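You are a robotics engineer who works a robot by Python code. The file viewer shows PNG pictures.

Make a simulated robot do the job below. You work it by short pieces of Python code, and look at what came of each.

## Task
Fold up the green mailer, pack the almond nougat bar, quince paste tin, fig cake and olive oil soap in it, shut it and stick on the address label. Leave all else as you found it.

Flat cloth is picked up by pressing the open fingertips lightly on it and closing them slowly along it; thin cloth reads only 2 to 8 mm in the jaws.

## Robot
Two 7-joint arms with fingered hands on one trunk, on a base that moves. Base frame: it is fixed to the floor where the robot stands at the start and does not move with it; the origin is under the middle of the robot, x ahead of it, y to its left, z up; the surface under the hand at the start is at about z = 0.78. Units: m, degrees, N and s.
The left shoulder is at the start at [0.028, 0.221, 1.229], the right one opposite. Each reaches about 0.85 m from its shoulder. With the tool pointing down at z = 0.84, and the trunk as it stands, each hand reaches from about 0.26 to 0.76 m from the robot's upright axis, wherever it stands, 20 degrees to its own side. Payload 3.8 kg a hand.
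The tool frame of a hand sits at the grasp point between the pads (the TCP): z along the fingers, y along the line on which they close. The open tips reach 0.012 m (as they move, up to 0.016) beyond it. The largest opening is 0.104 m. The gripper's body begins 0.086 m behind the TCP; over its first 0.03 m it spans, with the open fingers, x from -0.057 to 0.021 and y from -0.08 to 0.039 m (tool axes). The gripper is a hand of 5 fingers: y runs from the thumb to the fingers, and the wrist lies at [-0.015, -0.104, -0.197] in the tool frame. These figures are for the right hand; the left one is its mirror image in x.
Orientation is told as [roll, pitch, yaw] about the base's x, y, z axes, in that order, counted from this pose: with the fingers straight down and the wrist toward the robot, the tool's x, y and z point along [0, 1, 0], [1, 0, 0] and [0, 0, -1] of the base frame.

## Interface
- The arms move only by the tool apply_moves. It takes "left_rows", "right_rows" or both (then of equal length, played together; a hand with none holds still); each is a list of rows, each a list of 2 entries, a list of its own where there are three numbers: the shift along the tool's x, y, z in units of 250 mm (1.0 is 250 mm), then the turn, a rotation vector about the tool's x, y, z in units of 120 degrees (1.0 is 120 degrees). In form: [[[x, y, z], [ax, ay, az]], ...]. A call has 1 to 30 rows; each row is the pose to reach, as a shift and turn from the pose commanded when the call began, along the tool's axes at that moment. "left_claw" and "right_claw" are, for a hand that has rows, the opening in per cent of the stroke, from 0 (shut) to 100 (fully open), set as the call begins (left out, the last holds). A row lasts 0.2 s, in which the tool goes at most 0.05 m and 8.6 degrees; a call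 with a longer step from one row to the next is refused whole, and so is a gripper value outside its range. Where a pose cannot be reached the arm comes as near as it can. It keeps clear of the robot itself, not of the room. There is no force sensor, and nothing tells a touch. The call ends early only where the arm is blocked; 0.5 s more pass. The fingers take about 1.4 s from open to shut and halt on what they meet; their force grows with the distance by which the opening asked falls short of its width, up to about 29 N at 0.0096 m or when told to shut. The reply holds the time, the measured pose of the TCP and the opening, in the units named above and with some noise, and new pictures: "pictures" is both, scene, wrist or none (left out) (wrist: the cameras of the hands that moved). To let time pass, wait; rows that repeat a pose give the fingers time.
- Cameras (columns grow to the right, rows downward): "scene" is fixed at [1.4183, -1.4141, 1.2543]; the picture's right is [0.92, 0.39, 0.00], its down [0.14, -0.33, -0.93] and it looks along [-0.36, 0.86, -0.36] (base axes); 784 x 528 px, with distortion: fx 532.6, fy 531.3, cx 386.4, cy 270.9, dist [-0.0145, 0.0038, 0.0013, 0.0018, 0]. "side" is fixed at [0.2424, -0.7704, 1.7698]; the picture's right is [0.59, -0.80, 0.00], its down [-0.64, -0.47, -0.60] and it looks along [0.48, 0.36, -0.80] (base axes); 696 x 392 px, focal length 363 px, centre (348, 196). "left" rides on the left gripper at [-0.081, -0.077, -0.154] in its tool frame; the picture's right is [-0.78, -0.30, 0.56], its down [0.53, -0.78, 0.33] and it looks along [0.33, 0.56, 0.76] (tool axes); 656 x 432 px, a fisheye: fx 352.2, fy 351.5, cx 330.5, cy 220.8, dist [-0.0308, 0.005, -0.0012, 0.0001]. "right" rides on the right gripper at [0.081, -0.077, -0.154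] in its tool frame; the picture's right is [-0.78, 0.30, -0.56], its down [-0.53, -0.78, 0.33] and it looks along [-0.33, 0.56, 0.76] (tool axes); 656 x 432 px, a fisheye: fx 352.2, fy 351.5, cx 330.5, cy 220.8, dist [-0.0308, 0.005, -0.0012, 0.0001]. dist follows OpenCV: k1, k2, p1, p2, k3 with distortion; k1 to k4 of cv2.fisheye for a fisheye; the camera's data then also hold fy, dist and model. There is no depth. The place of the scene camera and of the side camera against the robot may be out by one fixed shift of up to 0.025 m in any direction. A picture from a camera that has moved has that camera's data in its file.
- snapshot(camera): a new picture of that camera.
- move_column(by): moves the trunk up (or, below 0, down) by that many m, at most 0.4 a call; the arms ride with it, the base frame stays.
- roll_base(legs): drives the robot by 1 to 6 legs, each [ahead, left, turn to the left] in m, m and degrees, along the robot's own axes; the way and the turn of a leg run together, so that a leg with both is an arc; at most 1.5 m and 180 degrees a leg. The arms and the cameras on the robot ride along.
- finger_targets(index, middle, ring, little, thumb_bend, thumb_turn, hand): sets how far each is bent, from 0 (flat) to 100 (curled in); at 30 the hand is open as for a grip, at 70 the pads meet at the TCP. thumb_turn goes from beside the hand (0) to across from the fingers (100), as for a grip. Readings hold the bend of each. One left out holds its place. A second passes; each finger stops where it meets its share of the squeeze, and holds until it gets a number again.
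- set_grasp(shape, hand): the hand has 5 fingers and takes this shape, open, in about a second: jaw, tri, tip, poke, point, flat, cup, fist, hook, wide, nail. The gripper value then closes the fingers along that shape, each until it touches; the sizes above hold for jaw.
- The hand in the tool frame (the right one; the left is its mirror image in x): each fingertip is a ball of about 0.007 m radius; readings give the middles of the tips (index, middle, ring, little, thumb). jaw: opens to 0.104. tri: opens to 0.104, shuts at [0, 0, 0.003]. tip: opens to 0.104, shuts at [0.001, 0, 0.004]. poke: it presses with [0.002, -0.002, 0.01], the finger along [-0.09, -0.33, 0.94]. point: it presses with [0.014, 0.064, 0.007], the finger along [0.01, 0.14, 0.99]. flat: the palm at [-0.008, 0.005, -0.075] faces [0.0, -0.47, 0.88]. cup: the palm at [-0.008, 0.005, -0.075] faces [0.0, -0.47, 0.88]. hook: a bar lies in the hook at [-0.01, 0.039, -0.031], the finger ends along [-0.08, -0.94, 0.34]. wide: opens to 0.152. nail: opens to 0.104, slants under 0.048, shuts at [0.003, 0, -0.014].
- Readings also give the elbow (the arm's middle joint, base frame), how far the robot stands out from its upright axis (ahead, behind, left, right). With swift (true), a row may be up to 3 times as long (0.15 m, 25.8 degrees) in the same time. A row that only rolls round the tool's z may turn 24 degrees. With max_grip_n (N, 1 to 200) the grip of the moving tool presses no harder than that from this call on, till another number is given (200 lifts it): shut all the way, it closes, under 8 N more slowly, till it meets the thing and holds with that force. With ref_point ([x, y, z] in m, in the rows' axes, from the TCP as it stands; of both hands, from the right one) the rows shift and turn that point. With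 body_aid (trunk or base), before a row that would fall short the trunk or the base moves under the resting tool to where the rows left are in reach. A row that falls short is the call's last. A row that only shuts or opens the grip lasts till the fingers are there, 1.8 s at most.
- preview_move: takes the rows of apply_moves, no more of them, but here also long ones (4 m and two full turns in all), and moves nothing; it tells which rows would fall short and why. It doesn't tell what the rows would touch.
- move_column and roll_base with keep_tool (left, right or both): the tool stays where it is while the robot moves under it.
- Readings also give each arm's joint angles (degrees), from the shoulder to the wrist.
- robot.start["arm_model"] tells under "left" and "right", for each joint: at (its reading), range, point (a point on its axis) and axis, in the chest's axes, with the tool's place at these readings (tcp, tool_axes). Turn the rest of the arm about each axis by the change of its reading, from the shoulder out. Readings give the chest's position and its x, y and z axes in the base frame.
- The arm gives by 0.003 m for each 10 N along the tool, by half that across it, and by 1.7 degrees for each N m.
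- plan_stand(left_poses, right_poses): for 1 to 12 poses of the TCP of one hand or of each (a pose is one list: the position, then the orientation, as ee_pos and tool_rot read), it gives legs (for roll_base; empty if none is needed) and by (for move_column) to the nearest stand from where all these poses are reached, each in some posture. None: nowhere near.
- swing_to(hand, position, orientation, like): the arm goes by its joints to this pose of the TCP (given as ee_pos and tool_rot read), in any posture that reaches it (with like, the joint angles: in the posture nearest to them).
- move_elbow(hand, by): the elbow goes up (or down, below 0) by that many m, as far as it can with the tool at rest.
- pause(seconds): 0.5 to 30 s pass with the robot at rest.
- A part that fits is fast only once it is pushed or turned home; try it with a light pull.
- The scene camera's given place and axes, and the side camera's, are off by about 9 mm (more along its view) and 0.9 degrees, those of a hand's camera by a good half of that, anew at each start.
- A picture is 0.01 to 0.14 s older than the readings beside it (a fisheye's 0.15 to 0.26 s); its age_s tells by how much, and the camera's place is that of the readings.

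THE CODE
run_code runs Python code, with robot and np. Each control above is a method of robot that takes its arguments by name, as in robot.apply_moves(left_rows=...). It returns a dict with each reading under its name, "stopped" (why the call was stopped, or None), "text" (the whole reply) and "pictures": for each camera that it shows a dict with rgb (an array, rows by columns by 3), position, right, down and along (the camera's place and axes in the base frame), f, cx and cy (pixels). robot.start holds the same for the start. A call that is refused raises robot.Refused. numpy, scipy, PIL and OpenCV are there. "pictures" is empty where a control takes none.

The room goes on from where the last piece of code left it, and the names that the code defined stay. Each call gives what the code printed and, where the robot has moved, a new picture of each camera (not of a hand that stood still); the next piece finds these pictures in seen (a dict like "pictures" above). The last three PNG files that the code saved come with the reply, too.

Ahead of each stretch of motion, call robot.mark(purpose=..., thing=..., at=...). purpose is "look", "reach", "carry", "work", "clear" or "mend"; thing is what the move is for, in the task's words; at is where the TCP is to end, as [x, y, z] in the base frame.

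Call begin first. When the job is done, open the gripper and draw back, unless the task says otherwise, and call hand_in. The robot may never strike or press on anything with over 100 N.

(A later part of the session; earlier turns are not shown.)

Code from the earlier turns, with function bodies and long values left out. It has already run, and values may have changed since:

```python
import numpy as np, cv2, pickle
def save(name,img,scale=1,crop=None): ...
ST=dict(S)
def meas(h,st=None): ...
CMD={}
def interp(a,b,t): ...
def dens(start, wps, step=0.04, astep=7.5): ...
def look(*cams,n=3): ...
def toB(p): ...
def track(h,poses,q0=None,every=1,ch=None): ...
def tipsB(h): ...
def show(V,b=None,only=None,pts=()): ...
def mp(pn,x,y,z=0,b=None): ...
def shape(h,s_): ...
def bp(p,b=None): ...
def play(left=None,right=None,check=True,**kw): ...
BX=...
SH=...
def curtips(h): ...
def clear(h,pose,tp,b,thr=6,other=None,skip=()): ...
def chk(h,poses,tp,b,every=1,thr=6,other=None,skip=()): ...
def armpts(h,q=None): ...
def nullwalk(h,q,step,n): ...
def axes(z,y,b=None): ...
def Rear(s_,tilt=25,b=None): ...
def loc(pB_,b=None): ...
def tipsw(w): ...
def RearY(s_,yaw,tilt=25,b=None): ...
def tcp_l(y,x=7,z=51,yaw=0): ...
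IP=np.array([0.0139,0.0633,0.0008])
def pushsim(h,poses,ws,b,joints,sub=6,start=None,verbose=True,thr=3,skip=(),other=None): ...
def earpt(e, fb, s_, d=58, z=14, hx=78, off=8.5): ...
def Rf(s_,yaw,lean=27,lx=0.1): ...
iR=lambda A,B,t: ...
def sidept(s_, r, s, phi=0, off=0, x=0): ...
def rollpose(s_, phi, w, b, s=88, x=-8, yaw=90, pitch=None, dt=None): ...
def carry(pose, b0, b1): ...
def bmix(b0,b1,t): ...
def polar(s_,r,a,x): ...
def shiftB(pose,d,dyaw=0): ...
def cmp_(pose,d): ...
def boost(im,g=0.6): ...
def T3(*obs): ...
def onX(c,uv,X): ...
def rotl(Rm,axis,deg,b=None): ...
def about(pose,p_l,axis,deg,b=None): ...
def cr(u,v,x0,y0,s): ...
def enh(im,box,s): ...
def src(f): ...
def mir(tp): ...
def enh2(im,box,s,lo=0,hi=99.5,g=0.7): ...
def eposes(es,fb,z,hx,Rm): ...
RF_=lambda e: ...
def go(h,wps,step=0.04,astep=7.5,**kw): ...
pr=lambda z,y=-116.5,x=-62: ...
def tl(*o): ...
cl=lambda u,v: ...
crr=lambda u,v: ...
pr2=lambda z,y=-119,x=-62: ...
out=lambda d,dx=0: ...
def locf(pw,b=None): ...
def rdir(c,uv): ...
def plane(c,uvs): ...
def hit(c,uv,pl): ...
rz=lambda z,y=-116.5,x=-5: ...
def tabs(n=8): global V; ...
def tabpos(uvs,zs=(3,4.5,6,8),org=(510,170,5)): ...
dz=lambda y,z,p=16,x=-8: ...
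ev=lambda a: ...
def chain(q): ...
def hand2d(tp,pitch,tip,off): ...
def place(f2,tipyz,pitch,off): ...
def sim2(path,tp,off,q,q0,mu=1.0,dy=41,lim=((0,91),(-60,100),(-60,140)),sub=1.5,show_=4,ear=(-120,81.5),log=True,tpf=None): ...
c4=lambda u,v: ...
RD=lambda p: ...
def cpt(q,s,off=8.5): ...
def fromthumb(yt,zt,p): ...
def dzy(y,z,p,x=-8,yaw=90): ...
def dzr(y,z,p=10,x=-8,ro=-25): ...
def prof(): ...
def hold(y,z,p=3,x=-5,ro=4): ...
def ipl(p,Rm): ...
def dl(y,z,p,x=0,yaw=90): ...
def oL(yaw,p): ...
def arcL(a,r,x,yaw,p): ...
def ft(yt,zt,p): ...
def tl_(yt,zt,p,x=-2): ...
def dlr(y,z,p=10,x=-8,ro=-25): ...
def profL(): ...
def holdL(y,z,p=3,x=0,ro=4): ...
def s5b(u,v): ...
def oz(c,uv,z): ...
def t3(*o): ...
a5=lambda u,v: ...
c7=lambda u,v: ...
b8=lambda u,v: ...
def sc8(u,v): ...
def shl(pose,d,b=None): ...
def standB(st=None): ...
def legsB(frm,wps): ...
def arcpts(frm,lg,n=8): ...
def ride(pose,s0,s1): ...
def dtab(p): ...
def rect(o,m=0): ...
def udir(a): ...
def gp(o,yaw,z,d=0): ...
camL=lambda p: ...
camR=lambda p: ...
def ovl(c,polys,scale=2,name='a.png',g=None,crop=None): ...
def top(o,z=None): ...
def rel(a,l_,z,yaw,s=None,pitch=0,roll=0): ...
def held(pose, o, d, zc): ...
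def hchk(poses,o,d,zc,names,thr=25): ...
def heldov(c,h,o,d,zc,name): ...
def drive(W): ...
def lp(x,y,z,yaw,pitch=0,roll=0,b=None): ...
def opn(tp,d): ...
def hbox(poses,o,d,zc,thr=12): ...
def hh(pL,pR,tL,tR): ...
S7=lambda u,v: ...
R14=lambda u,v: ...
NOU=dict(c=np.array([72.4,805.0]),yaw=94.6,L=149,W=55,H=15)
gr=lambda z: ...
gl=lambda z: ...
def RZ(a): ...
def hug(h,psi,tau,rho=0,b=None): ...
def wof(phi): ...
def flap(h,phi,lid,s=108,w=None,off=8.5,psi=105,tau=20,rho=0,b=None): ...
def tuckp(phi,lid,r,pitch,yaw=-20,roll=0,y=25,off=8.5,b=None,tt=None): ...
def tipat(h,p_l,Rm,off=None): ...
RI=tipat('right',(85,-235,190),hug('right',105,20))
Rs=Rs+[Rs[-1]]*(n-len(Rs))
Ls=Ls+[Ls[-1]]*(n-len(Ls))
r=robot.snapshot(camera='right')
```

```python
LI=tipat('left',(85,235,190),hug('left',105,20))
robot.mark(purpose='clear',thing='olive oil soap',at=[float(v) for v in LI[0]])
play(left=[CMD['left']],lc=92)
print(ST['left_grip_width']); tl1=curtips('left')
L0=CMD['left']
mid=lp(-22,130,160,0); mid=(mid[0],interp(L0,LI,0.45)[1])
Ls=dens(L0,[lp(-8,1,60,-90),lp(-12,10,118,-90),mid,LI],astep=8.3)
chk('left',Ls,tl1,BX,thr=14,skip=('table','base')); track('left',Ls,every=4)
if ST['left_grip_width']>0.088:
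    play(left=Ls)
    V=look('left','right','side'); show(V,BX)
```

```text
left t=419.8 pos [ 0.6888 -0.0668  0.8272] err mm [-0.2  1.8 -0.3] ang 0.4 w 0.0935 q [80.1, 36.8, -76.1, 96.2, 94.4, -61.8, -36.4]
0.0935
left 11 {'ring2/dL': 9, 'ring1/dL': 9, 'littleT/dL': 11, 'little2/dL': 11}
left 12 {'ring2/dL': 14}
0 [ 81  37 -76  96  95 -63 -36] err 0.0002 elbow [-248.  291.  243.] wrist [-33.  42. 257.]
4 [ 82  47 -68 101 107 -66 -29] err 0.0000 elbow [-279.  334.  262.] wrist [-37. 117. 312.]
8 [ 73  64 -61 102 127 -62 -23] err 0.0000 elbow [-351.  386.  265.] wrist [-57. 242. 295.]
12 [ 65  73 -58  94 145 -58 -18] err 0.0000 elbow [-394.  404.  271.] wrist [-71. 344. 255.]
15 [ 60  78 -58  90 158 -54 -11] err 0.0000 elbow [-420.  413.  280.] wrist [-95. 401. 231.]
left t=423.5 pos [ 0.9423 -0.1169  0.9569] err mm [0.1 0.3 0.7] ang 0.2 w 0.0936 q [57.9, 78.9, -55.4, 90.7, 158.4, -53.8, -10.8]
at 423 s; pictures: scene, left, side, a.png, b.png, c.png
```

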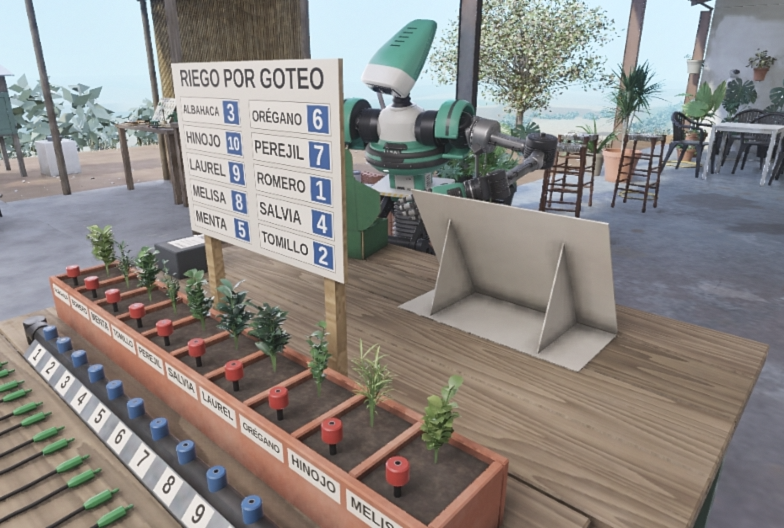

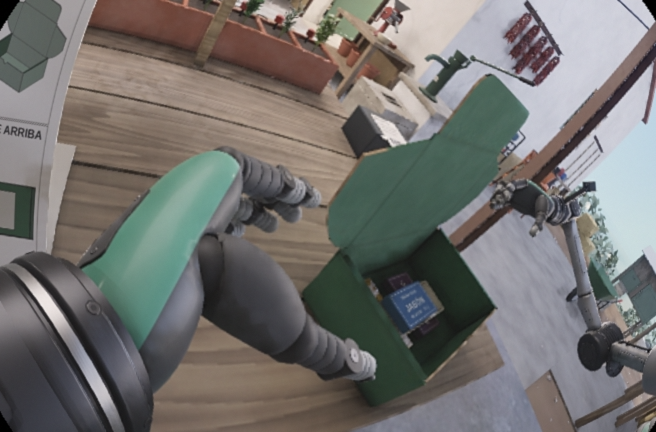

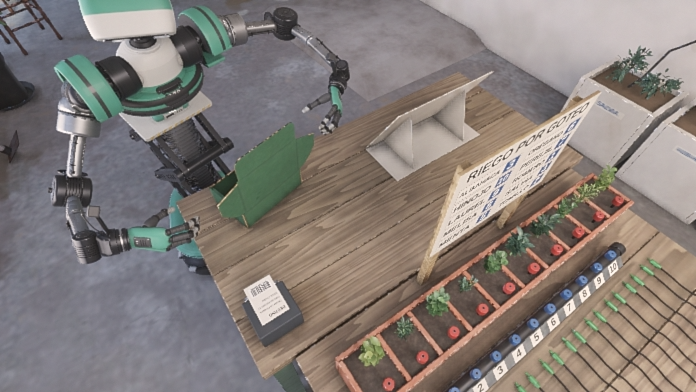

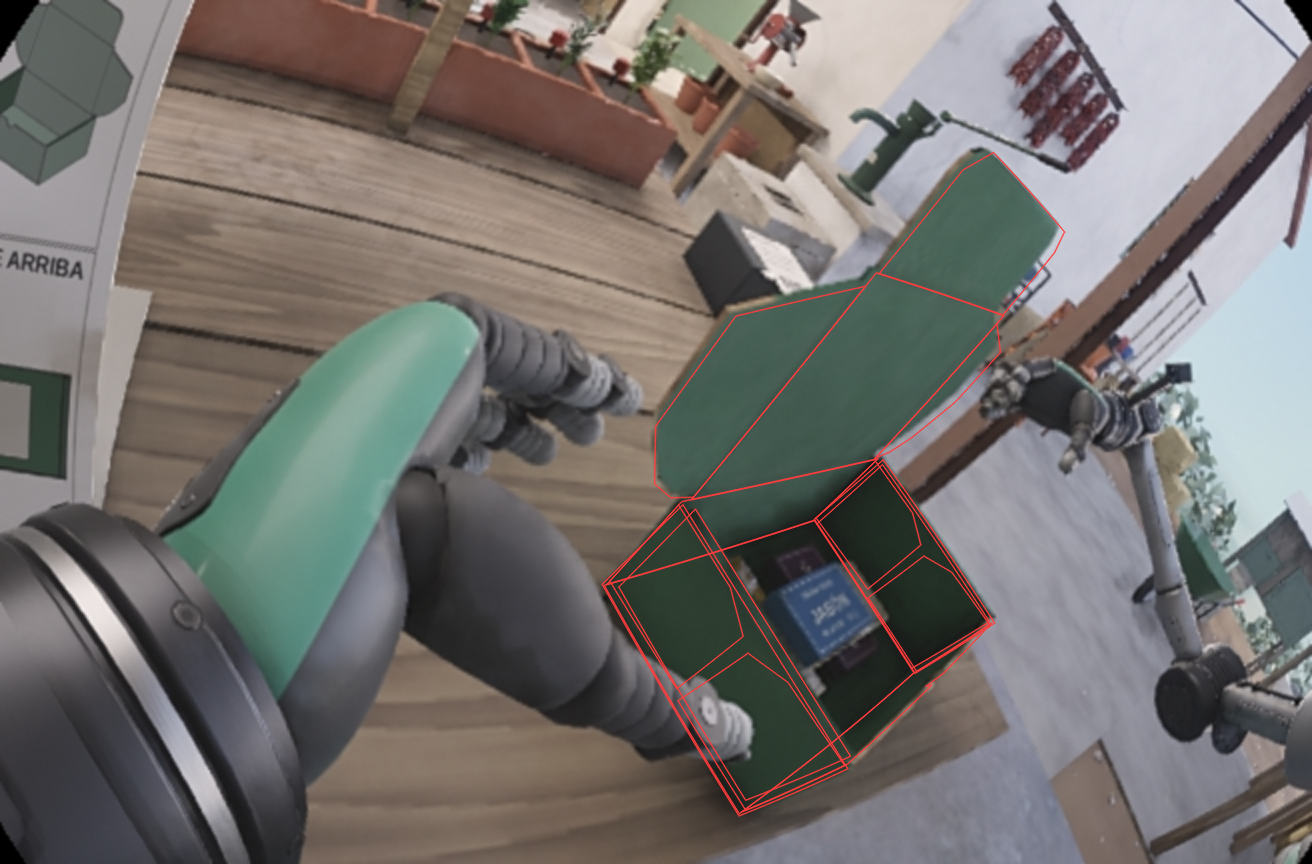

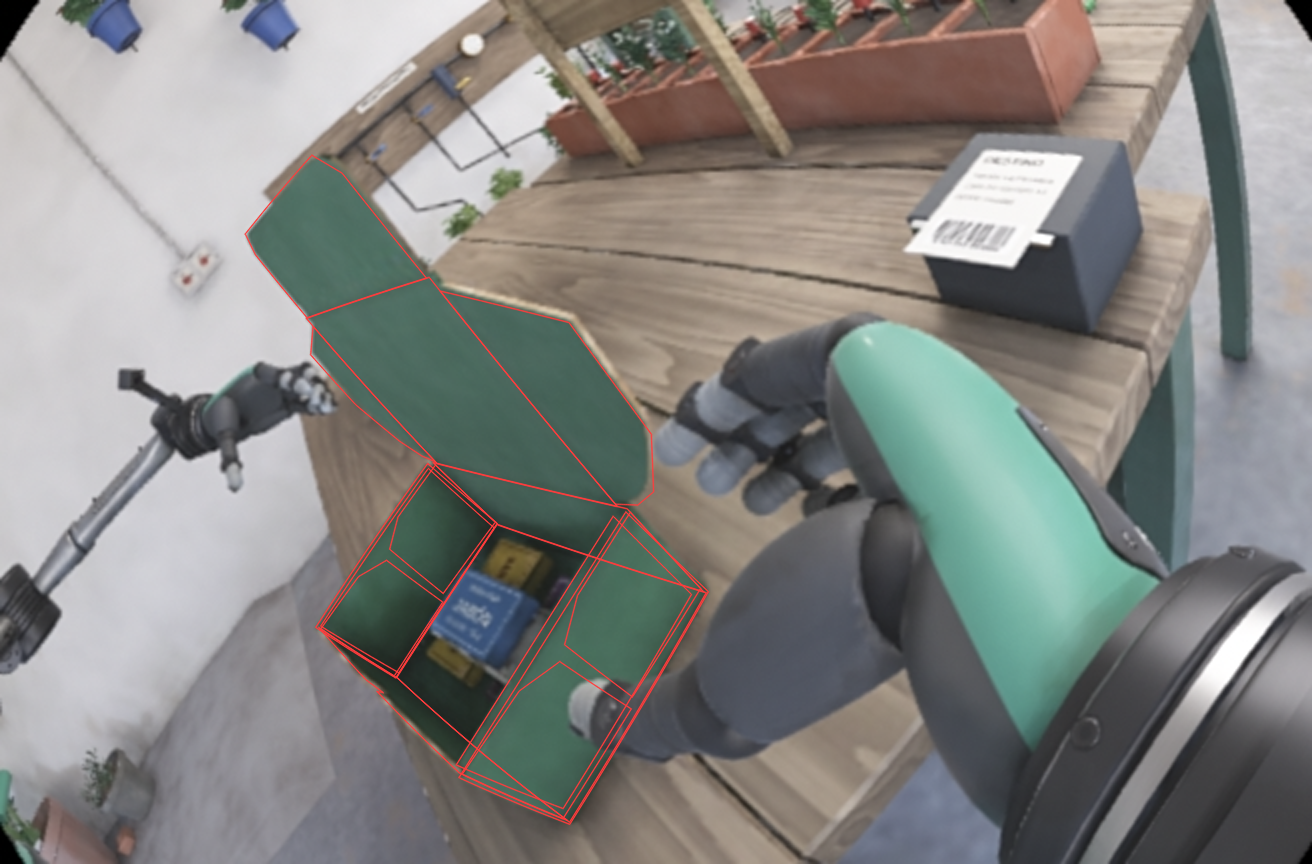

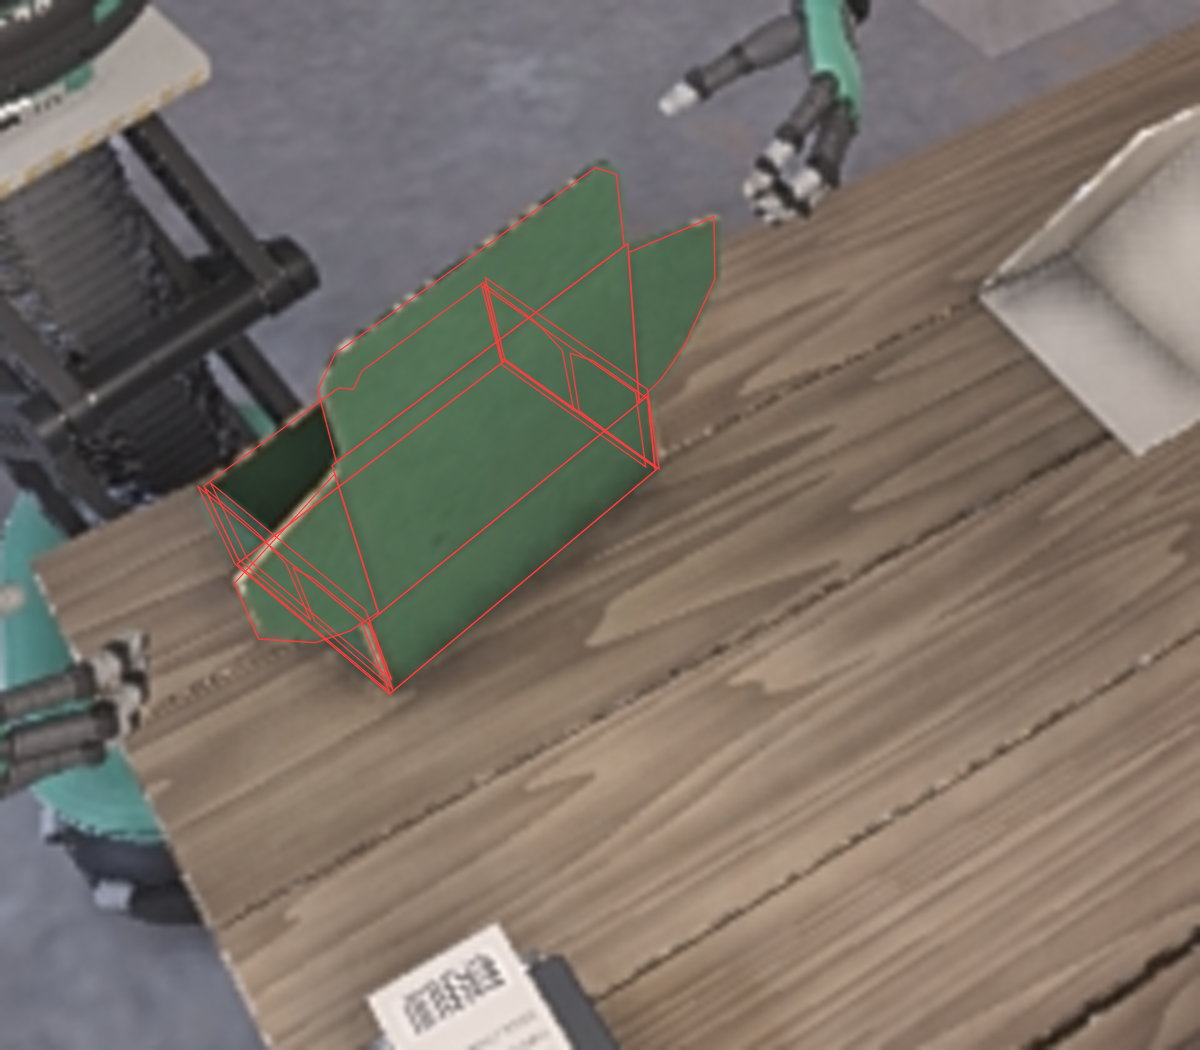

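```python
def flapsim(path,mu,Mf=0.125,Ml=0.19,a0=-4.6,n=60,every=1):
    # path: ball centres (x,y,z) in mm, left side, hinge at (83,.,86)
    ky=np.radians(41); a=np.radians(a0); ph=0.; ap=a; pp=0.; anc=None; kc=3.0; out_=[]
    for i in range(len(path)-1):
        for t in np.linspace(0,1,n,endpoint=False):
            P_=np.array(path[i])*(1-t)+np.array(path[i+1])*t-np.array([83,112,86])
            for it in range(25):
                es=np.array([-np.sin(a),0,np.cos(a)]); ef=np.array([-np.cos(a),0,-np.sin(a)]); ey=np.array([0,1.,0])
                ew=np.cos(ph)*ey+np.sin(ph)*ef; en=np.sin(ph)*ey-np.cos(ph)*ef
                s_,w_,d_=P_@es,P_@ew,P_@en
                N=max(0,8.5-d_)*kc
                if N>0:
                    cur=np.array([s_,w_+8.5*ph])
                    if anc is None: anc=cur.copy()
                    T=(cur-anc)*kc
                    if np.linalg.norm(T)>mu*N: T*=mu*N/np.linalg.norm(T); anc=cur-T/kc
                    F=-N*en+T[0]*es+T[1]*ew
                else: anc=None; F=np.zeros(3)
                C=(s_*es+w_*ew+1.5*en)/1000
                Ma=2*F@np.cross(np.array([0,-1.,0]),C); Mp=F@np.cross(es,C)
                ra=Ma-Ml*(a-ap)/ky+0.036*np.sin(a); rp=Mp-Mf*(ph-pp)/ky
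                a+=ra/150; ph+=rp/25
                ap=max(ap,a-ky); pp=max(pp,ph-ky)
        out_.append((int(np.degrees(a)),int(np.degrees(ph)),int(s_),int(w_),round(float(N),1),round(float(2*F[0]),1)))
    return out_
def ballpath(wf,s=116,seq=None):
    P_=[]
    for f_,l_,o_ in seq:
        P_.append(loc(mp('dL',162+s,112+wf(f_),-o_,dict(BX,lid=l_,dL=f_)))+np.array([0,0,1.]))
    return P_
seq=[(0,-2,12),(0,-2,8.5),(10,0,8.5),(20,2,8.5),(32,3,8.5),(45,4,8.5),(58,4,8.5),(70,4,8.5),(83,4,8.5),(96,4,8.5),(96,25,8.5),(96,45,8.5),(96,58,8.5)]
for mu in (0.7,1.0,1.5):
    print(mu,flapsim(ballpath(wof,seq=seq),mu))
```

```text
0.7 [(-4, 0, 115, 62, 0.0, -0.0), (0, 2, 115, 61, 0.1, -0.3), (6, 4, 116, 57, 0.2, -0.5), (12, 6, 118, 51, 0.3, -0.7), (18, 6, 120, 43, 0.4, -0.8), (22, 5, 122, 34, 0.5, -0.9), (25, 4, 123, 24, 0.5, -0.9), (26, 2, 124, 14, 0.5, -1.0), (27, 0, 124, 3, 0.5, -0.9), (47, 0, 124, 3, 0.6, -1.5), (67, 0, 124, 3, 0.6, -1.3), (80, 0, 124, 3, 0.6, -1.0)]
1.0 [(-4, 0, 115, 62, 0.0, -0.0), (0, 2, 115, 61, 0.1, -0.3), (6, 4, 116, 57, 0.2, -0.5), (12, 6, 118, 51, 0.4, -0.7), (18, 6, 120, 43, 0.5, -0.9), (22, 5, 122, 34, 0.5, -0.9), (25, 4, 123, 24, 0.5, -1.0), (26, 2, 124, 14, 0.5, -1.0), (27, 0, 124, 3, 0.5, -0.9), (47, 0, 124, 3, 0.6, -1.8), (67, 0, 124, 3, 0.6, -1.6), (80, 0, 124, 3, 0.6, -1.4)]
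1.5 [(-4, 0, 115, 62, 0.0, -0.0), (0, 2, 115, 61, 0.1, -0.3), (6, 5, 116, 57, 0.3, -0.5), (12, 6, 118, 51, 0.4, -0.7), (18, 7, 120, 43, 0.5, -0.9), (22, 6, 122, 34, 0.6, -1.0), (25, 4, 123, 24, 0.6, -1.0), (26, 2, 124, 14, 0.6, -1.0), (27, 0, 124, 3, 0.5, -0.9), (47, 0, 124, 3, 0.6, -2.3), (67, 0, 124, 3, 0.6, -2.2), (80, 0, 124, 3, 0.6, -2.0)]
at 423 s; pictures: none, as the robot has not moved
```

```python
HG=np.array([83.,0,87.])
def plate(kind,a,ph):
    es=np.array([-np.sin(a),0,np.cos(a)]); ef=np.array([-np.cos(a),0,-np.sin(a)]); ey=np.array([0,1.,0])
    if kind=='flap':
        return HG+112*ey, es, np.cos(ph)*ey+np.sin(ph)*ef, np.sin(ph)*ey-np.cos(ph)*ef, 74., es
    return HG+155*es, ey, np.cos(ph)*es+np.sin(ph)*ef, np.sin(ph)*es-np.cos(ph)*ef, 77., -ey
def sim3(kind,path,mu,Mf,Ml=0.19,a0=-4.6,nf=1,n=50,ph0=0,bias=0):
    ky=np.radians(41); a=np.radians(a0); ph=np.radians(ph0); ap=a; pp=ph+np.radians(bias); kc=3.; T0=np.zeros(3); out_=[]; ls=np.linspace(0,45,91); prev=None
    for i in range(len(path)-1):
        for t in np.linspace(0,1,n+1)[1:]:
            C=path[i][0]*(1-t)+path[i+1][0]*t; d=path[i][1]*(1-t)+path[i+1][1]*t; d=d/np.linalg.norm(d)
            if prev is None: prev=(C,d,a,ph)
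            om=np.cross(prev[1],d)
            for it in range(20):
                O,eh,ew,en,W_,ax=plate(kind,a,ph)
                Q=C[None]-ls[:,None]*d[None]-O
                w_=np.clip(Q@ew,0,W_); cp=(Q@eh)[:,None]*eh+w_[:,None]*ew
                dv=Q-cp; dist=np.linalg.norm(dv,axis=1); k=np.argmin(dist); nn=dv[k]/dist[k]
                N=max(0,9-dist[k])*kc; X=O+cp[k]+1.5*nn
                if N>0:
                    vf=(C-prev[0])+np.cross(om,X-C); vp=(a-prev[2])*np.cross([0,-1.,0],X-HG)+(ph-prev[3])*np.cross(ax,X-O)
                    T=T0+kc*(vf-vp); T-=(T@nn)*nn
                    if np.linalg.norm(T)>mu*N: T*=mu*N/np.linalg.norm(T)
                else: T=np.zeros(3)
                F=-N*nn+T
                Ma=nf*F@np.cross([0,-1.,0],X-HG)/1000; Mp=F@np.cross(ax,X-O)/1000
                ka=ky if a>ap else ky
                a+=(Ma-Ml*(a-ap)/ky+0.036*np.sin(a))/(330 if kind=='tuck' else 200); ph+=(Mp-Mf*(ph-pp)/ky)/35
                ap=min(max(ap,a-ky),a+np.radians(10)); pp=max(pp,ph-ky)
            T0=T; prev=(C,d,a,ph)
        out_.append((int(np.degrees(a)),int(np.degrees(ph)),int(w_[k]),int(ls[k]),round(float(N),1),round(float(nf*F[0]),1)))
    return out_
def hookpt(kind,al,phi,A,ell,along,gap=0,lat=None,tau=0):
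    # tip centre and finger direction for a finger lying over the edge (or, later, with its tip on the face); left side
    O,eh,ew,en,W_,ax=plate(kind,np.radians(al),np.radians(phi))
    O0,_,ew0,en0,_,_=plate(kind,0.0 if kind=='tuck' else np.radians(al),0.0)
    Ar=np.radians(A); d2=np.cos(Ar)*en0-np.sin(Ar)*ew0; m=np.sin(Ar)*en0+np.cos(Ar)*ew0
    tot=phi+A+(al if kind=='tuck' else 0)
    if tot<=90: C=O+W_*ew+along*eh+(9+gap)*m+ell*d2
    else: C=O+(W_-ell-9*np.radians(tot-90))*ew+along*eh+(9+gap)*en
    d=d2*np.cos(np.radians(tau))-eh*np.sin(np.radians(tau))
    return C,d
fs=[(-4.6,0,35,8),(-4.6,0,35,0),(2,2,35,0),(8,5,35,0),(8,15,35,0),(6,27,35,0),(4,40,38,0),(3,52,46,0),(3,64,56,0),(3,76,66,0),(3,86,75,0),(3,96,82,0),(20,96,82,0),(40,96,82,0),(55,96,82,0)]
def fpath(dx=0,dy=0,ell=16,s=112):
    P_=[]
    for al,phi,A,g in fs:
        C,d=hookpt('flap',min(al,3) if phi==96 else al,phi,A,ell,s,g)
        if phi==96 and al>3:
            r_=np.radians(al-3); v=C-HG; C=HG+np.array([v[0]*np.cos(r_)-v[2]*np.sin(r_),v[1],v[0]*np.sin(r_)+v[2]*np.cos(r_)])
        P_.append((C+np.array([dx,dy,0]),d))
    return P_
for mu,dx,dy,bias in [(1.0,0,0,-2),(0.7,0,0,-2),(1.5,0,0,-2),(1.0,3,2,-2),(1.0,-3,-2,-2)]:
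    print(mu,dx,dy,[o[:4] for o in sim3('flap',fpath(dx,dy),mu,0.125,nf=2,bias=bias,n=30)])
```

```text
1.0 0 0 [(-4, -2, 74, 14), (0, 2, 74, 14), (3, 10, 74, 13), (5, 17, 74, 13), (4, 28, 74, 13), (2, 40, 74, 14), (1, 52, 58, 0), (1, 64, 56, 0), (1, 76, 53, 0), (0, 85, 51, 0), (0, 94, 49, 0), (17, 94, 49, 0), (37, 94, 49, 0), (52, 94, 49, 0)]
0.7 0 0 [(-4, -2, 74, 14), (0, 2, 74, 14), (3, 10, 74, 14), (5, 17, 74, 14), (4, 27, 74, 14), (3, 40, 74, 14), (4, 49, 55, 0), (3, 62, 52, 0), (3, 74, 49, 0), (2, 84, 47, 0), (2, 94, 45, 0), (19, 94, 45, 0), (39, 94, 46, 0), (54, 94, 46, 0)]
1.5 0 0 [(-4, -2, 74, 14), (0, 2, 74, 14), (3, 10, 74, 13), (5, 17, 74, 13), (4, 28, 74, 13), (2, 41, 74, 13), (1, 53, 59, 0), (1, 64, 56, 0), (0, 76, 53, 0), (0, 85, 51, 0), (0, 94, 49, 0), (17, 94, 49, 0), (37, 94, 49, 0), (52, 94, 49, 0)]
1.0 3 2 [(-4, -1, 74, 14), (-1, 2, 74, 12), (4, 5, 74, 12), (6, 12, 74, 12), (3, 25, 74, 13), (2, 38, 74, 13), (1, 50, 58, 0), (0, 62, 55, 0), (0, 73, 52, 0), (0, 83, 50, 0), (0, 92, 48, 0), (16, 92, 48, 0), (36, 92, 48, 0), (52, 92, 48, 0)]
1.0 -3 -2 [(0, -6, 74, 15), (11, -12, 74, 14), (20, -13, 74, 14), (30, -19, 74, 14), (41, -29, 74, 13), (52, -41, 74, 13), (58, -51, 74, 13), (51, -15, 74, 45), (38, -1, 60, 45), (35, 0, 53, 45), (33, 0, 46, 45), (46, 5, 46, 45), (66, 3, 46, 45), (81, 1, 2, 0)]
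at 423 s; pictures: none, as the robot has not moved
```

```python
def rotH(C,da):
    r_=np.radians(da); v=C-HG; return HG+np.array([v[0]*np.cos(r_)-v[2]*np.sin(r_),v[1],v[0]*np.sin(r_)+v[2]*np.cos(r_)])
def fpath(dx=0,dy=0,ell=19,s=110,Af=82,pf=97):
    P_=[]
    C,d=hookpt('flap',-4.6,0,35,ell,s); P_.append((C+np.array([20,0,0]),d))
    for al,phi,A in [(-4.6,0,35),(3,2,35),(9,5,35),(9,15,35),(7,27,35),(5,40,38),(4,52,46),(4,64,56),(4,76,66),(4,87,75),(4,pf,Af)]:
        P_.append(hookpt('flap',al,phi,A,ell,s))
    C,d=P_[-1]
    for al in (14,24,34,44,54): P_.append((rotH(C,al-4),d))
    return [(C+np.array([dx,dy,0]),d) for C,d in P_]
for mu,dx,dy,bias in [(1.0,0,0,-2),(0.7,0,0,-2),(1.0,4,3,-2),(1.0,-4,-3,-2),(1.0,-4,3,-2),(1.0,4,-3,-2),(0.5,0,0,-2)]:
    print(mu,dx,dy,[o[:3] for o in sim3('flap',fpath(dx,dy),mu,0.125,nf=2,bias=bias,n=30)][1:])
def tpath(dx=0,dz=0,ell=14,A=35,pf=104):
    P_=[]
    C,d=hookpt('tuck',-4.6,0,A,ell,0); P_.append((C+np.array([20,0,0]),d))
    for al,phi in [(-4.6,0),(1,2),(8,4),(9,13),(8,25),(7,38),(6,51),(5,64),(5,77),(5,90),(5,pf)]:
        P_.append(hookpt('tuck',al,phi,A,ell,0))
    return [(C+np.array([dx,0,dz]),d) for C,d in P_]
print([np.round(c[0][[0,2]]).tolist() for c in tpath()])
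for mu,dx,dz,bias in [(1.0,0,0,-2),(0.7,0,0,-2),(1.0,4,3,-2),(1.0,-4,-3,-2),(0.5,0,0,-2)]:
    print(mu,dx,dz,[o[:3]+o[4:] for o in sim3('tuck',tpath(dx,dz),mu,0.185,bias=bias,n=30)][1:])
```

```text
1.0 0 0 [(1, 4, 74), (7, 7, 74), (8, 14, 74), (6, 26, 74), (4, 39, 74), (3, 51, 54), (3, 64, 52), (2, 75, 49), (2, 86, 47), (1, 95, 45), (11, 95, 45), (21, 95, 45), (32, 95, 45), (42, 95, 44), (52, 95, 44)]
0.7 0 0 [(1, 4, 74), (7, 7, 74), (8, 14, 74), (6, 26, 74), (4, 39, 74), (5, 48, 51), (5, 61, 48), (4, 74, 45), (4, 85, 43), (3, 95, 41), (13, 95, 41), (23, 95, 41), (33, 95, 41), (43, 95, 41), (54, 95, 41)]
1.0 4 3 [(-1, 2, 74), (4, 5, 74), (6, 12, 74), (4, 24, 74), (2, 38, 74), (1, 49, 56), (0, 61, 53), (0, 72, 50), (0, 82, 48), (0, 91, 46), (9, 91, 46), (19, 91, 45), (29, 91, 45), (40, 91, 45), (50, 91, 45)]
1.0 -4 -3 [(4, 5, 74), (10, 8, 74), (11, 16, 74), (10, 27, 74), (7, 40, 74), (6, 52, 50), (6, 65, 48), (6, 78, 45), (5, 89, 43), (5, 99, 41), (15, 99, 41), (25, 99, 42), (34, 99, 42), (44, 99, 43), (54, 99, 43)]
1.0 -4 3 [(1, 4, 74), (7, 7, 74), (8, 14, 74), (6, 26, 74), (4, 40, 74), (3, 51, 59), (3, 63, 56), (2, 73, 54), (2, 83, 51), (1, 91, 50), (11, 91, 50), (21, 91, 50), (30, 91, 50), (40, 91, 51), (50, 91, 51)]
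1.0 4 -3 [(1, 4, 74), (7, 6, 74), (8, 14, 74), (6, 26, 74), (4, 39, 74), (3, 51, 49), (2, 65, 47), (2, 78, 44), (2, 89, 42), (2, 99, 40), (12, 99, 40), (22, 99, 40), (32, 99, 39), (43, 99, 39), (53, 100, 39)]
0.5 0 0 [(1, 4, 74), (7, 7, 74), (9, 13, 74), (11, 22, 74), (13, 30, 74), (18, 32, 74), (26, 23, 69), (30, 13, 60), (30, 9, 54), (28, 7, 47), (38, 6, 47), (48, 5, 3), (58, 4, 3), (68, 3, 3), (79, 2, 3)]
[[138.0, 318.0], [118.0, 318.0], [93.0, 318.0], [62.0, 315.0], [47.0, 311.0], [36.0, 304.0], [26.0, 295.0], [19.0, 283.0], [16.0, 272.0], [13.0, 259.0], [12.0, 245.0], [15.0, 232.0]]
1.0 0 0 [(0, 3, 77, 1.1, -0.2), (6, 7, 77, 0.9, -0.2), (9, 10, 77, 2.8, 0.6), (12, 13, 77, 2.1, 0.4), (16, 14, 77, 1.7, 0.3), (20, 14, 77, 1.6, 0.4), (23, 13, 77, 1.4, 0.4), (27, 10, 69, 0.8, -0.1), (30, 9, 57, 0.8, -0.1), (32, 7, 44, 0.9, -0.1)]
0.7 0 0 [(0, 3, 77, 1.1, -0.2), (6, 7, 77, 0.7, -0.3), (10, 7, 77, 1.4, 0.0), (14, 7, 77, 1.3, 0.0), (18, 9, 77, 1.1, 0.0), (21, 10, 77, 1.0, 0.0), (24, 10, 77, 0.9, -0.1), (27, 10, 69, 0.7, -0.3), (30, 9, 57, 0.8, -0.3), (32, 7, 44, 0.9, -0.3)]
1.0 4 3 [(-1, 2, 77, 1.6, -0.2), (3, 10, 77, 3.0, 0.2), (5, 17, 77, 3.6, 0.8), (7, 22, 77, 3.0, 0.8), (12, 20, 77, 2.1, 0.4), (17, 17, 77, 1.6, 0.5), (22, 14, 77, 1.4, 0.3), (26, 10, 69, 0.8, -0.1), (28, 9, 58, 0.8, -0.1), (30, 7, 45, 0.9, -0.1)]
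1.0 -4 -3 [(2, 4, 77, 0.2, -0.2), (8, 6, 77, 0.3, -0.4), (12, 7, 77, 1.6, 0.1), (14, 11, 77, 2.0, 0.5), (18, 12, 77, 1.5, 0.3), (21, 13, 77, 1.4, 0.3), (25, 13, 77, 1.1, 0.1), (28, 11, 68, 0.8, -0.1), (31, 9, 57, 0.9, -0.1), (33, 8, 44, 1.0, -0.1)]
0.5 0 0 [(0, 3, 77, 0.2, -0.2), (7, 6, 77, 0.3, -0.3), (11, 6, 77, 0.9, -0.2), (14, 7, 77, 0.9, -0.1), (18, 8, 77, 0.8, -0.2), (21, 9, 77, 0.9, -0.1), (24, 10, 77, 0.8, -0.2), (27, 9, 69, 0.7, -0.3), (30, 8, 57, 0.8, -0.4), (32, 7, 44, 0.9, -0.4)]
at 423 s; pictures: none, as the robot has not moved
```

```python
def tpath(dx=0,dz=0,ell=15,pf=104,sch=None):
    P_=[]
    C,d=hookpt('tuck',-4.6,0,sch[0][2],ell,0); P_.append((C+np.array([20,0,0]),d))
    for al,phi,A in sch: P_.append(hookpt('tuck',al,phi,A,ell,0))
    return [(C+np.array([dx,0,dz]),d) for C,d in P_]
S1=[(-4.6,0,28),(0,2,26),(5,4,20),(6,11,12),(5,22,4),(3,35,-2),(2,48,-5),(1,62,-5),(0,76,-3),(0,90,0),(0,104,3)]
S2=[(-4.6,0,28),(0,2,26),(5,4,20),(6,11,12),(6,22,6),(6,35,2),(6,48,0),(6,62,0),(6,76,0),(6,90,0),(6,104,0)]
for sch in (S1,S2):
  for mu,dx,dz in [(1.0,0,0),(0.7,0,0),(1.0,4,3),(1.0,-4,-3),(0.7,4,3),(0.7,-4,-3)]:
    print(mu,dx,dz,[o[:2]+o[3:5] for o in sim3('tuck',tpath(dx,dz,sch=sch),mu,0.185,bias=-2,n=30)][1::2]+[sim3('tuck',tpath(dx,dz,sch=sch),mu,0.185,bias=-2,n=30)[-1]])
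```

```text
1.0 0 0 [(0, 2, 14, 1.0), (7, 6, 14, 2.7), (3, 31, 14, 5.4), (0, 61, 14, 3.5), (0, 90, 13, 2.5), (0, 103, 62, 0, 3.0, 1.0)]
0.7 0 0 [(0, 2, 14, 1.0), (7, 6, 14, 2.6), (3, 31, 14, 5.4), (0, 61, 13, 3.5), (0, 90, 12, 2.5), (-1, 103, 62, 0, 3.0, 1.0)]
1.0 4 3 [(-2, 1, 7, 1.1), (4, 5, 7, 3.0), (1, 30, 7, 5.6), (-2, 61, 6, 3.6), (-4, 91, 6, 2.5), (-5, 103, 70, 0, 2.7, 1.0)]
1.0 -4 -3 [(1, 3, 20, 0.4), (9, 6, 20, 2.3), (6, 32, 20, 5.2), (3, 60, 19, 3.4), (2, 88, 0, 3.2), (2, 103, 56, 0, 3.3, 1.1)]
0.7 4 3 [(-2, 1, 7, 1.1), (4, 5, 7, 3.0), (1, 30, 7, 5.6), (-2, 61, 6, 3.6), (-4, 91, 6, 2.5), (-5, 103, 70, 0, 2.7, 1.0)]
0.7 -4 -3 [(1, 3, 20, 0.4), (9, 6, 20, 2.4), (6, 32, 20, 5.2), (3, 60, 20, 3.4), (3, 88, 0, 3.3), (2, 103, 55, 0, 3.3, 1.2)]
1.0 0 0 [(0, 2, 14, 1.0), (7, 6, 14, 2.7), (6, 32, 14, 5.0), (5, 61, 13, 3.1), (5, 89, 0, 2.9), (4, 103, 62, 0, 3.0, 1.2)]
0.7 0 0 [(0, 2, 14, 1.0), (7, 6, 14, 2.6), (6, 32, 14, 4.9), (5, 61, 14, 3.2), (5, 89, 0, 3.0), (4, 103, 61, 0, 3.0, 1.2)]
1.0 4 3 [(-2, 1, 7, 1.1), (4, 5, 7, 3.0), (3, 32, 7, 5.1), (1, 63, 7, 3.2), (1, 91, 0, 2.6), (0, 103, 69, 0, 2.7, 1.1)]
1.0 -4 -3 [(1, 3, 20, 0.4), (9, 6, 20, 2.3), (9, 31, 21, 4.8), (9, 59, 20, 3.1), (9, 88, 0, 3.3), (9, 103, 55, 0, 3.4, 1.3)]
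0.7 4 3 [(-2, 1, 7, 1.1), (4, 5, 7, 3.0), (3, 33, 7, 5.2), (1, 63, 6, 3.2), (0, 91, 0, 2.6), (0, 104, 69, 0, 2.7, 1.1)]
0.7 -4 -3 [(1, 3, 20, 0.4), (9, 6, 20, 2.4), (9, 31, 20, 4.9), (9, 59, 19, 3.2), (9, 88, 0, 3.3), (8, 103, 55, 0, 3.3, 1.3)]
at 423 s; pictures: none, as the robot has not moved
```

```python
HG[:]=(82.9,0,85.5)
PT=np.array(SH['point'])
def tk(al,phi,A,ell=15,gap=0,dx=0,y=-12,psi=45):
    C,d=hookpt('tuck',al,phi,A,ell,y,gap)
    tau=np.degrees(np.arctan(np.tan(np.radians(A))*np.cos(np.radians(psi-8))))
    return tipat('right',C+np.array([dx,0,0]),hug('right',psi,tau))
S2=[(-4.6,0,28),(0,2,26),(5,4,20),(6,11,12),(6,22,6),(6,35,2),(5,48,0),(4,62,0),(3,76,0),(3,90,0),(3,104,0)]
T0=tk(-4.6,0,28,dx=11)
App=[tipat('right',(70,-205,275),hug('right',85,20)),tipat('right',(100,-110,338),hug('right',60,22)),tipat('right',(124,-25,336),hug('right',47,23)),T0]
As=dens(CMD['right'],App,astep=8.3); print(len(As))
chk('right',As,PT,BX,thr=12)
Fs=[tk(*v) for v in S2]
for v,p in zip(S2,Fs): print(v,np.round(locf(p[0]+p[1]@IP)),clear('right',p,PT,dict(BX,lid=v[0]+2.7,tuck=v[1]),thr=14))
track('right',As+Fs,every=3)
```

```text
11
right 10 {'index2/tuck': 2, 'index1/tuck': 5, 'middle2/tuck': 11, 'middle1/tuck': 11}
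(-4.6, 0, 28) [119. -12. 316.] {'index2/tuck': -1, 'indexT/tuck': 9, 'index1/tuck': 11}
(0, 2, 26) [ 98. -12. 317.] {'index2/tuck': -1, 'indexT/tuck': 9, 'index1/tuck': 11}
(5, 4, 20) [ 75. -12. 317.] {'index2/tuck': -1, 'indexT/tuck': 9, 'index1/tuck': 11}
(6, 11, 12) [ 61. -12. 317.] {'index2/tuck': -1, 'indexT/tuck': 9, 'index1/tuck': 10}
(6, 22, 6) [ 46. -12. 313.] {'index2/tuck': -1, 'indexT/tuck': 9, 'index1/tuck': 10}
(6, 35, 2) [ 31. -12. 304.] {'index2/tuck': -1, 'indexT/tuck': 9, 'index1/tuck': 10}
(5, 48, 0) [ 23. -12. 293.] {'index2/tuck': -1, 'indexT/tuck': 8, 'index1/tuck': 10}
(4, 62, 0) [ 17. -12. 278.] {'index2/tuck': -1, 'indexT/tuck': 6, 'index1/tuck': 10}
(3, 76, 0) [ 14. -12. 262.] {'index2/tuck': -1, 'indexT/tuck': 4, 'index1/tuck': 10}
(3, 90, 0) [ 13. -12. 244.] {'index2/tuck': 0, 'indexT/tuck': 1, 'index1/tuck': 11}
(3, 104, 0) [ 15. -12. 230.] {'indexT/tuck': 1, 'index2/tuck': 2, 'index1/tuck': 13}
0 [ 28  44   5  98 106 -71  23] err 0.0001 elbow [-358. -514.  133.] wrist [ -54. -510.  259.]
3 [ 25  53   3 124  80 -51  66] err 0.0000 elbow [-376. -544.  160.] wrist [-129. -413.  333.]
6 [ 53  42 -25 132  35 -71 109] err 0.0000 elbow [-278. -491.  173.] wrist [-158. -269.  385.]
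9 [ 67  20 -47 121   8 -89 123] err 0.0001 elbow [-208. -380.  183.] wrist [-158. -126.  387.]
12 [ 65  18 -51 125   0 -93 128] err 0.0000 elbow [-214. -372.  169.] wrist [-188. -107.  364.]
15 [ 54  23 -58 135 -20 -85 143] err 0.0000 elbow [-251. -396.  131.] wrist [-242. -115.  303.]
18 [ 47  27 -65 138 -33 -81 151] err 0.0000 elbow [-281. -413.  111.] wrist [-270. -116.  252.]
21 [ 43  30 -69 134 -41 -77 158] err 0.0000 elbow [-301. -428.  102.] wrist [-272. -116.  203.]
at 423 s; pictures: none, as the robot has not moved
```

```python
robot.mark(purpose='reach',thing="green mailer's tuck flap",at=[float(v) for v in T0[0]])
shape('right','point')
play(right=As)
print(np.round([loc(t) for t in tipsB('right')],1).tolist())
V=look('left','right','side'); show(V,BX)
```

```text
point [27.0, 98.0, 98.0, 97.0, 100.0, 59.0] [[0.014, 0.0641, 0.0009], [-0.01, -0.0065, -0.0548], [-0.0253, -0.0105, -0.0597], [-0.036, -0.0104, -0.0615], [0.0196, 0.0334, -0.0269]]
right t=427.8 pos [ 0.7098 -0.1585  1.0844] err mm [-1.2  0.4  0.2] ang 0.1 w 0.0 q [63.7, 14.8, -47.5, 118.6, 0.2, -89.6, 122.3]
[[128.0, -13.0, 317.9], [35.5, -8.2, 318.8], [26.0, -12.6, 305.9], [19.2, -19.3, 297.5], [91.0, -6.7, 331.5]]
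at 428 s; pictures: scene, right, side, a.png, b.png, c.png
```

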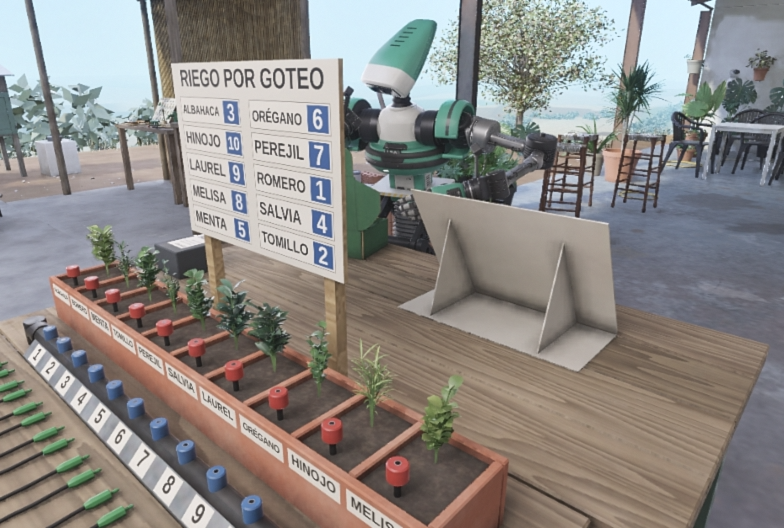

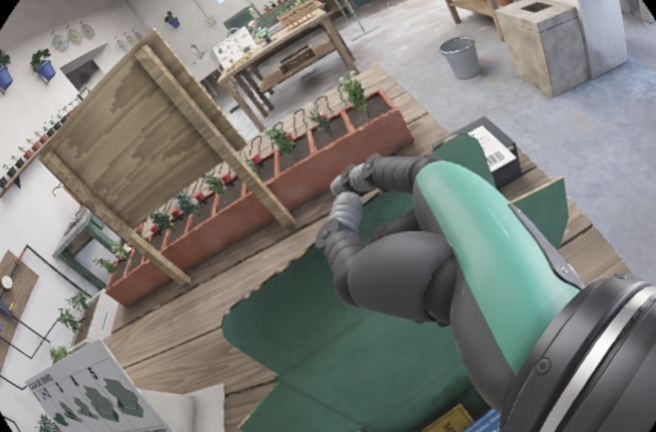

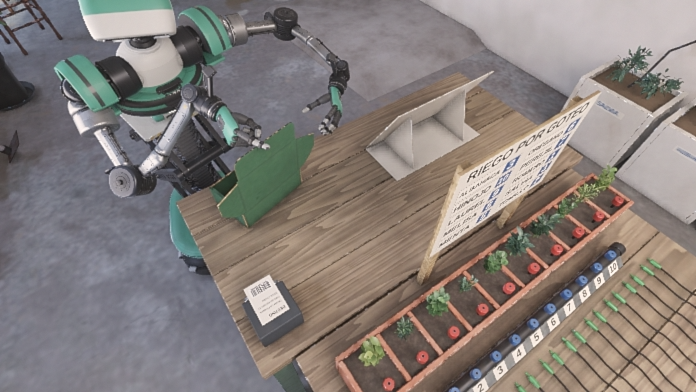

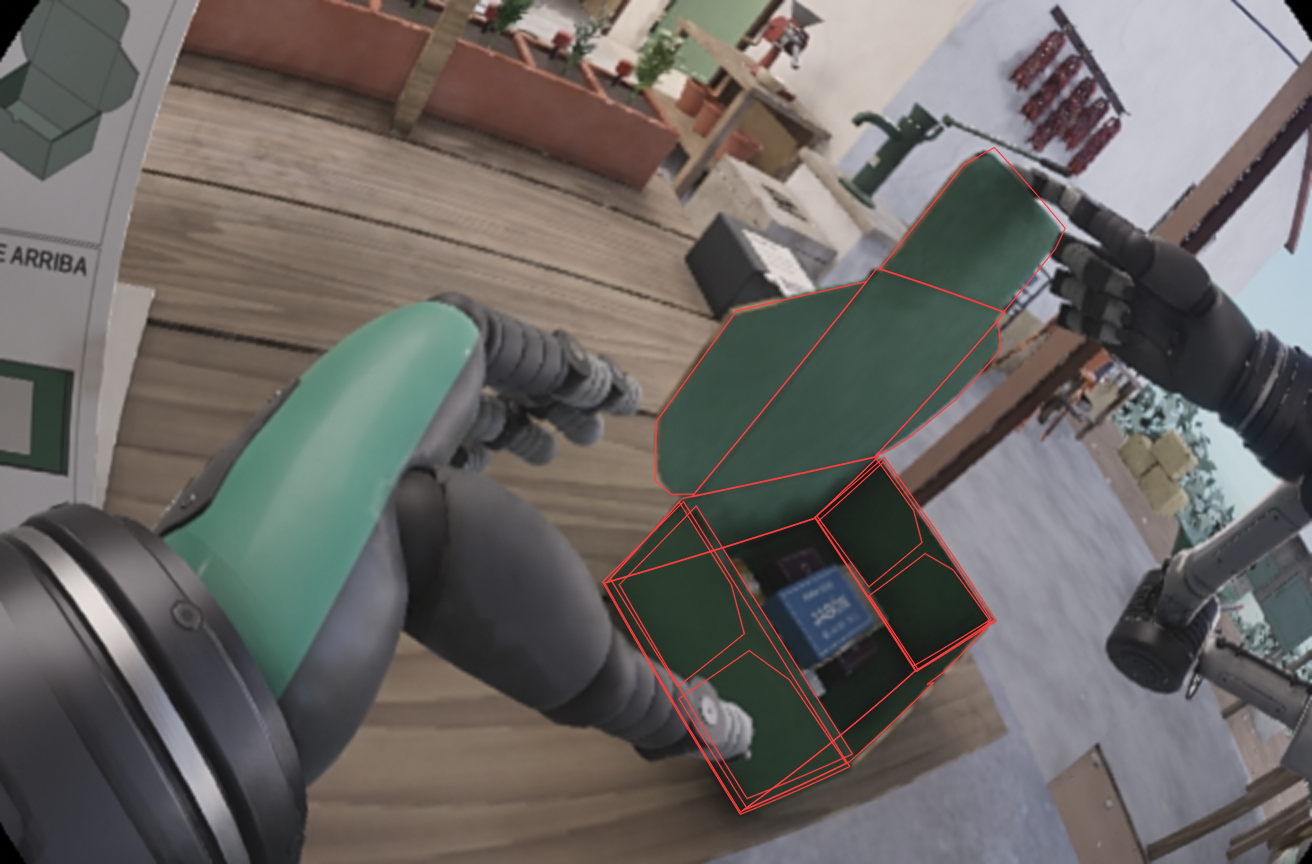

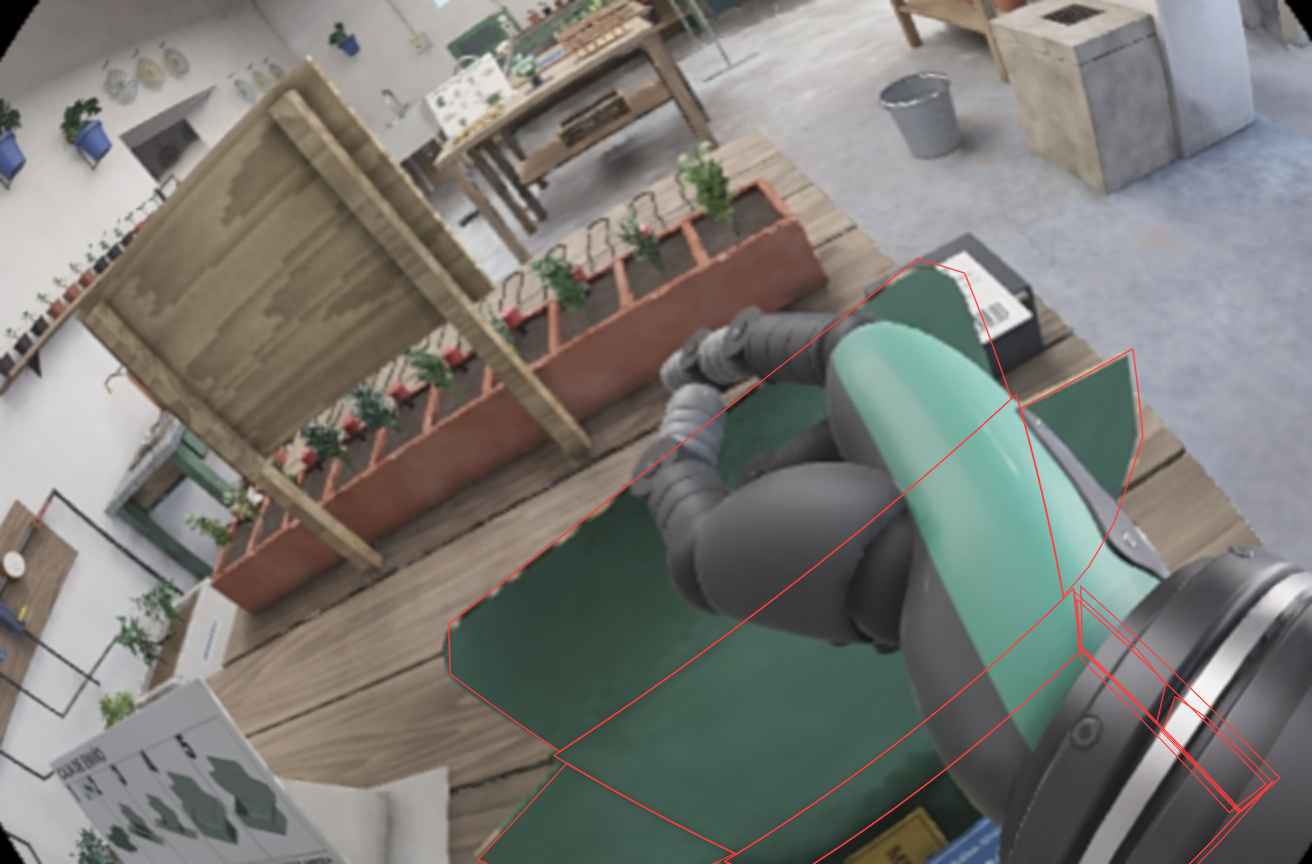

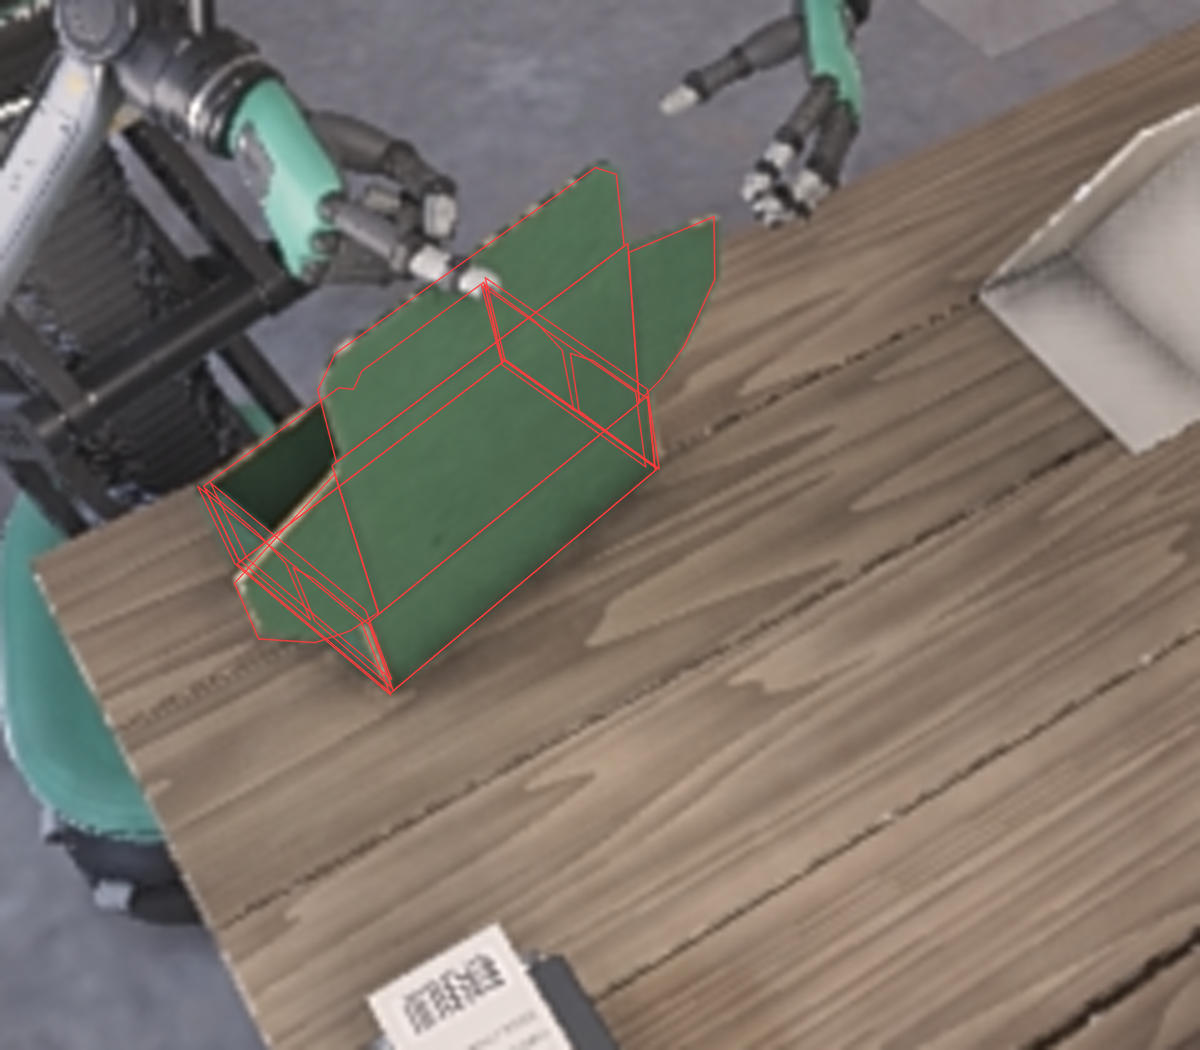

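```python
dzs=lambda p,d:(p[0]+np.array([0,0,d/1000]),p[1])
Fs=[dzs(tk(*v),-2.5) for v in S2]
robot.mark(purpose='work',thing="green mailer's tuck flap",at=[float(v) for v in Fs[-1][0]])
play(right=dens(CMD['right'],Fs[:8],astep=8.3))
print(np.round(loc(tipsB('right')[0]),1))
V=look('left','right','side'); show(V,dict(BX,lid=6.7,tuck=62))
```

```text
right t=430.0 pos [ 0.7205 -0.0455  1.0456] err mm [-0.9  4.4  2.6] ang 0.9 w 0.0959 q [43.4, 25.7, -63.0, 138.0, -35.9, -79.4, 148.2]
[ 10.4 -13.  281.1]
at 430 s; pictures: scene, right, side, a.png, b.png, c.png
```

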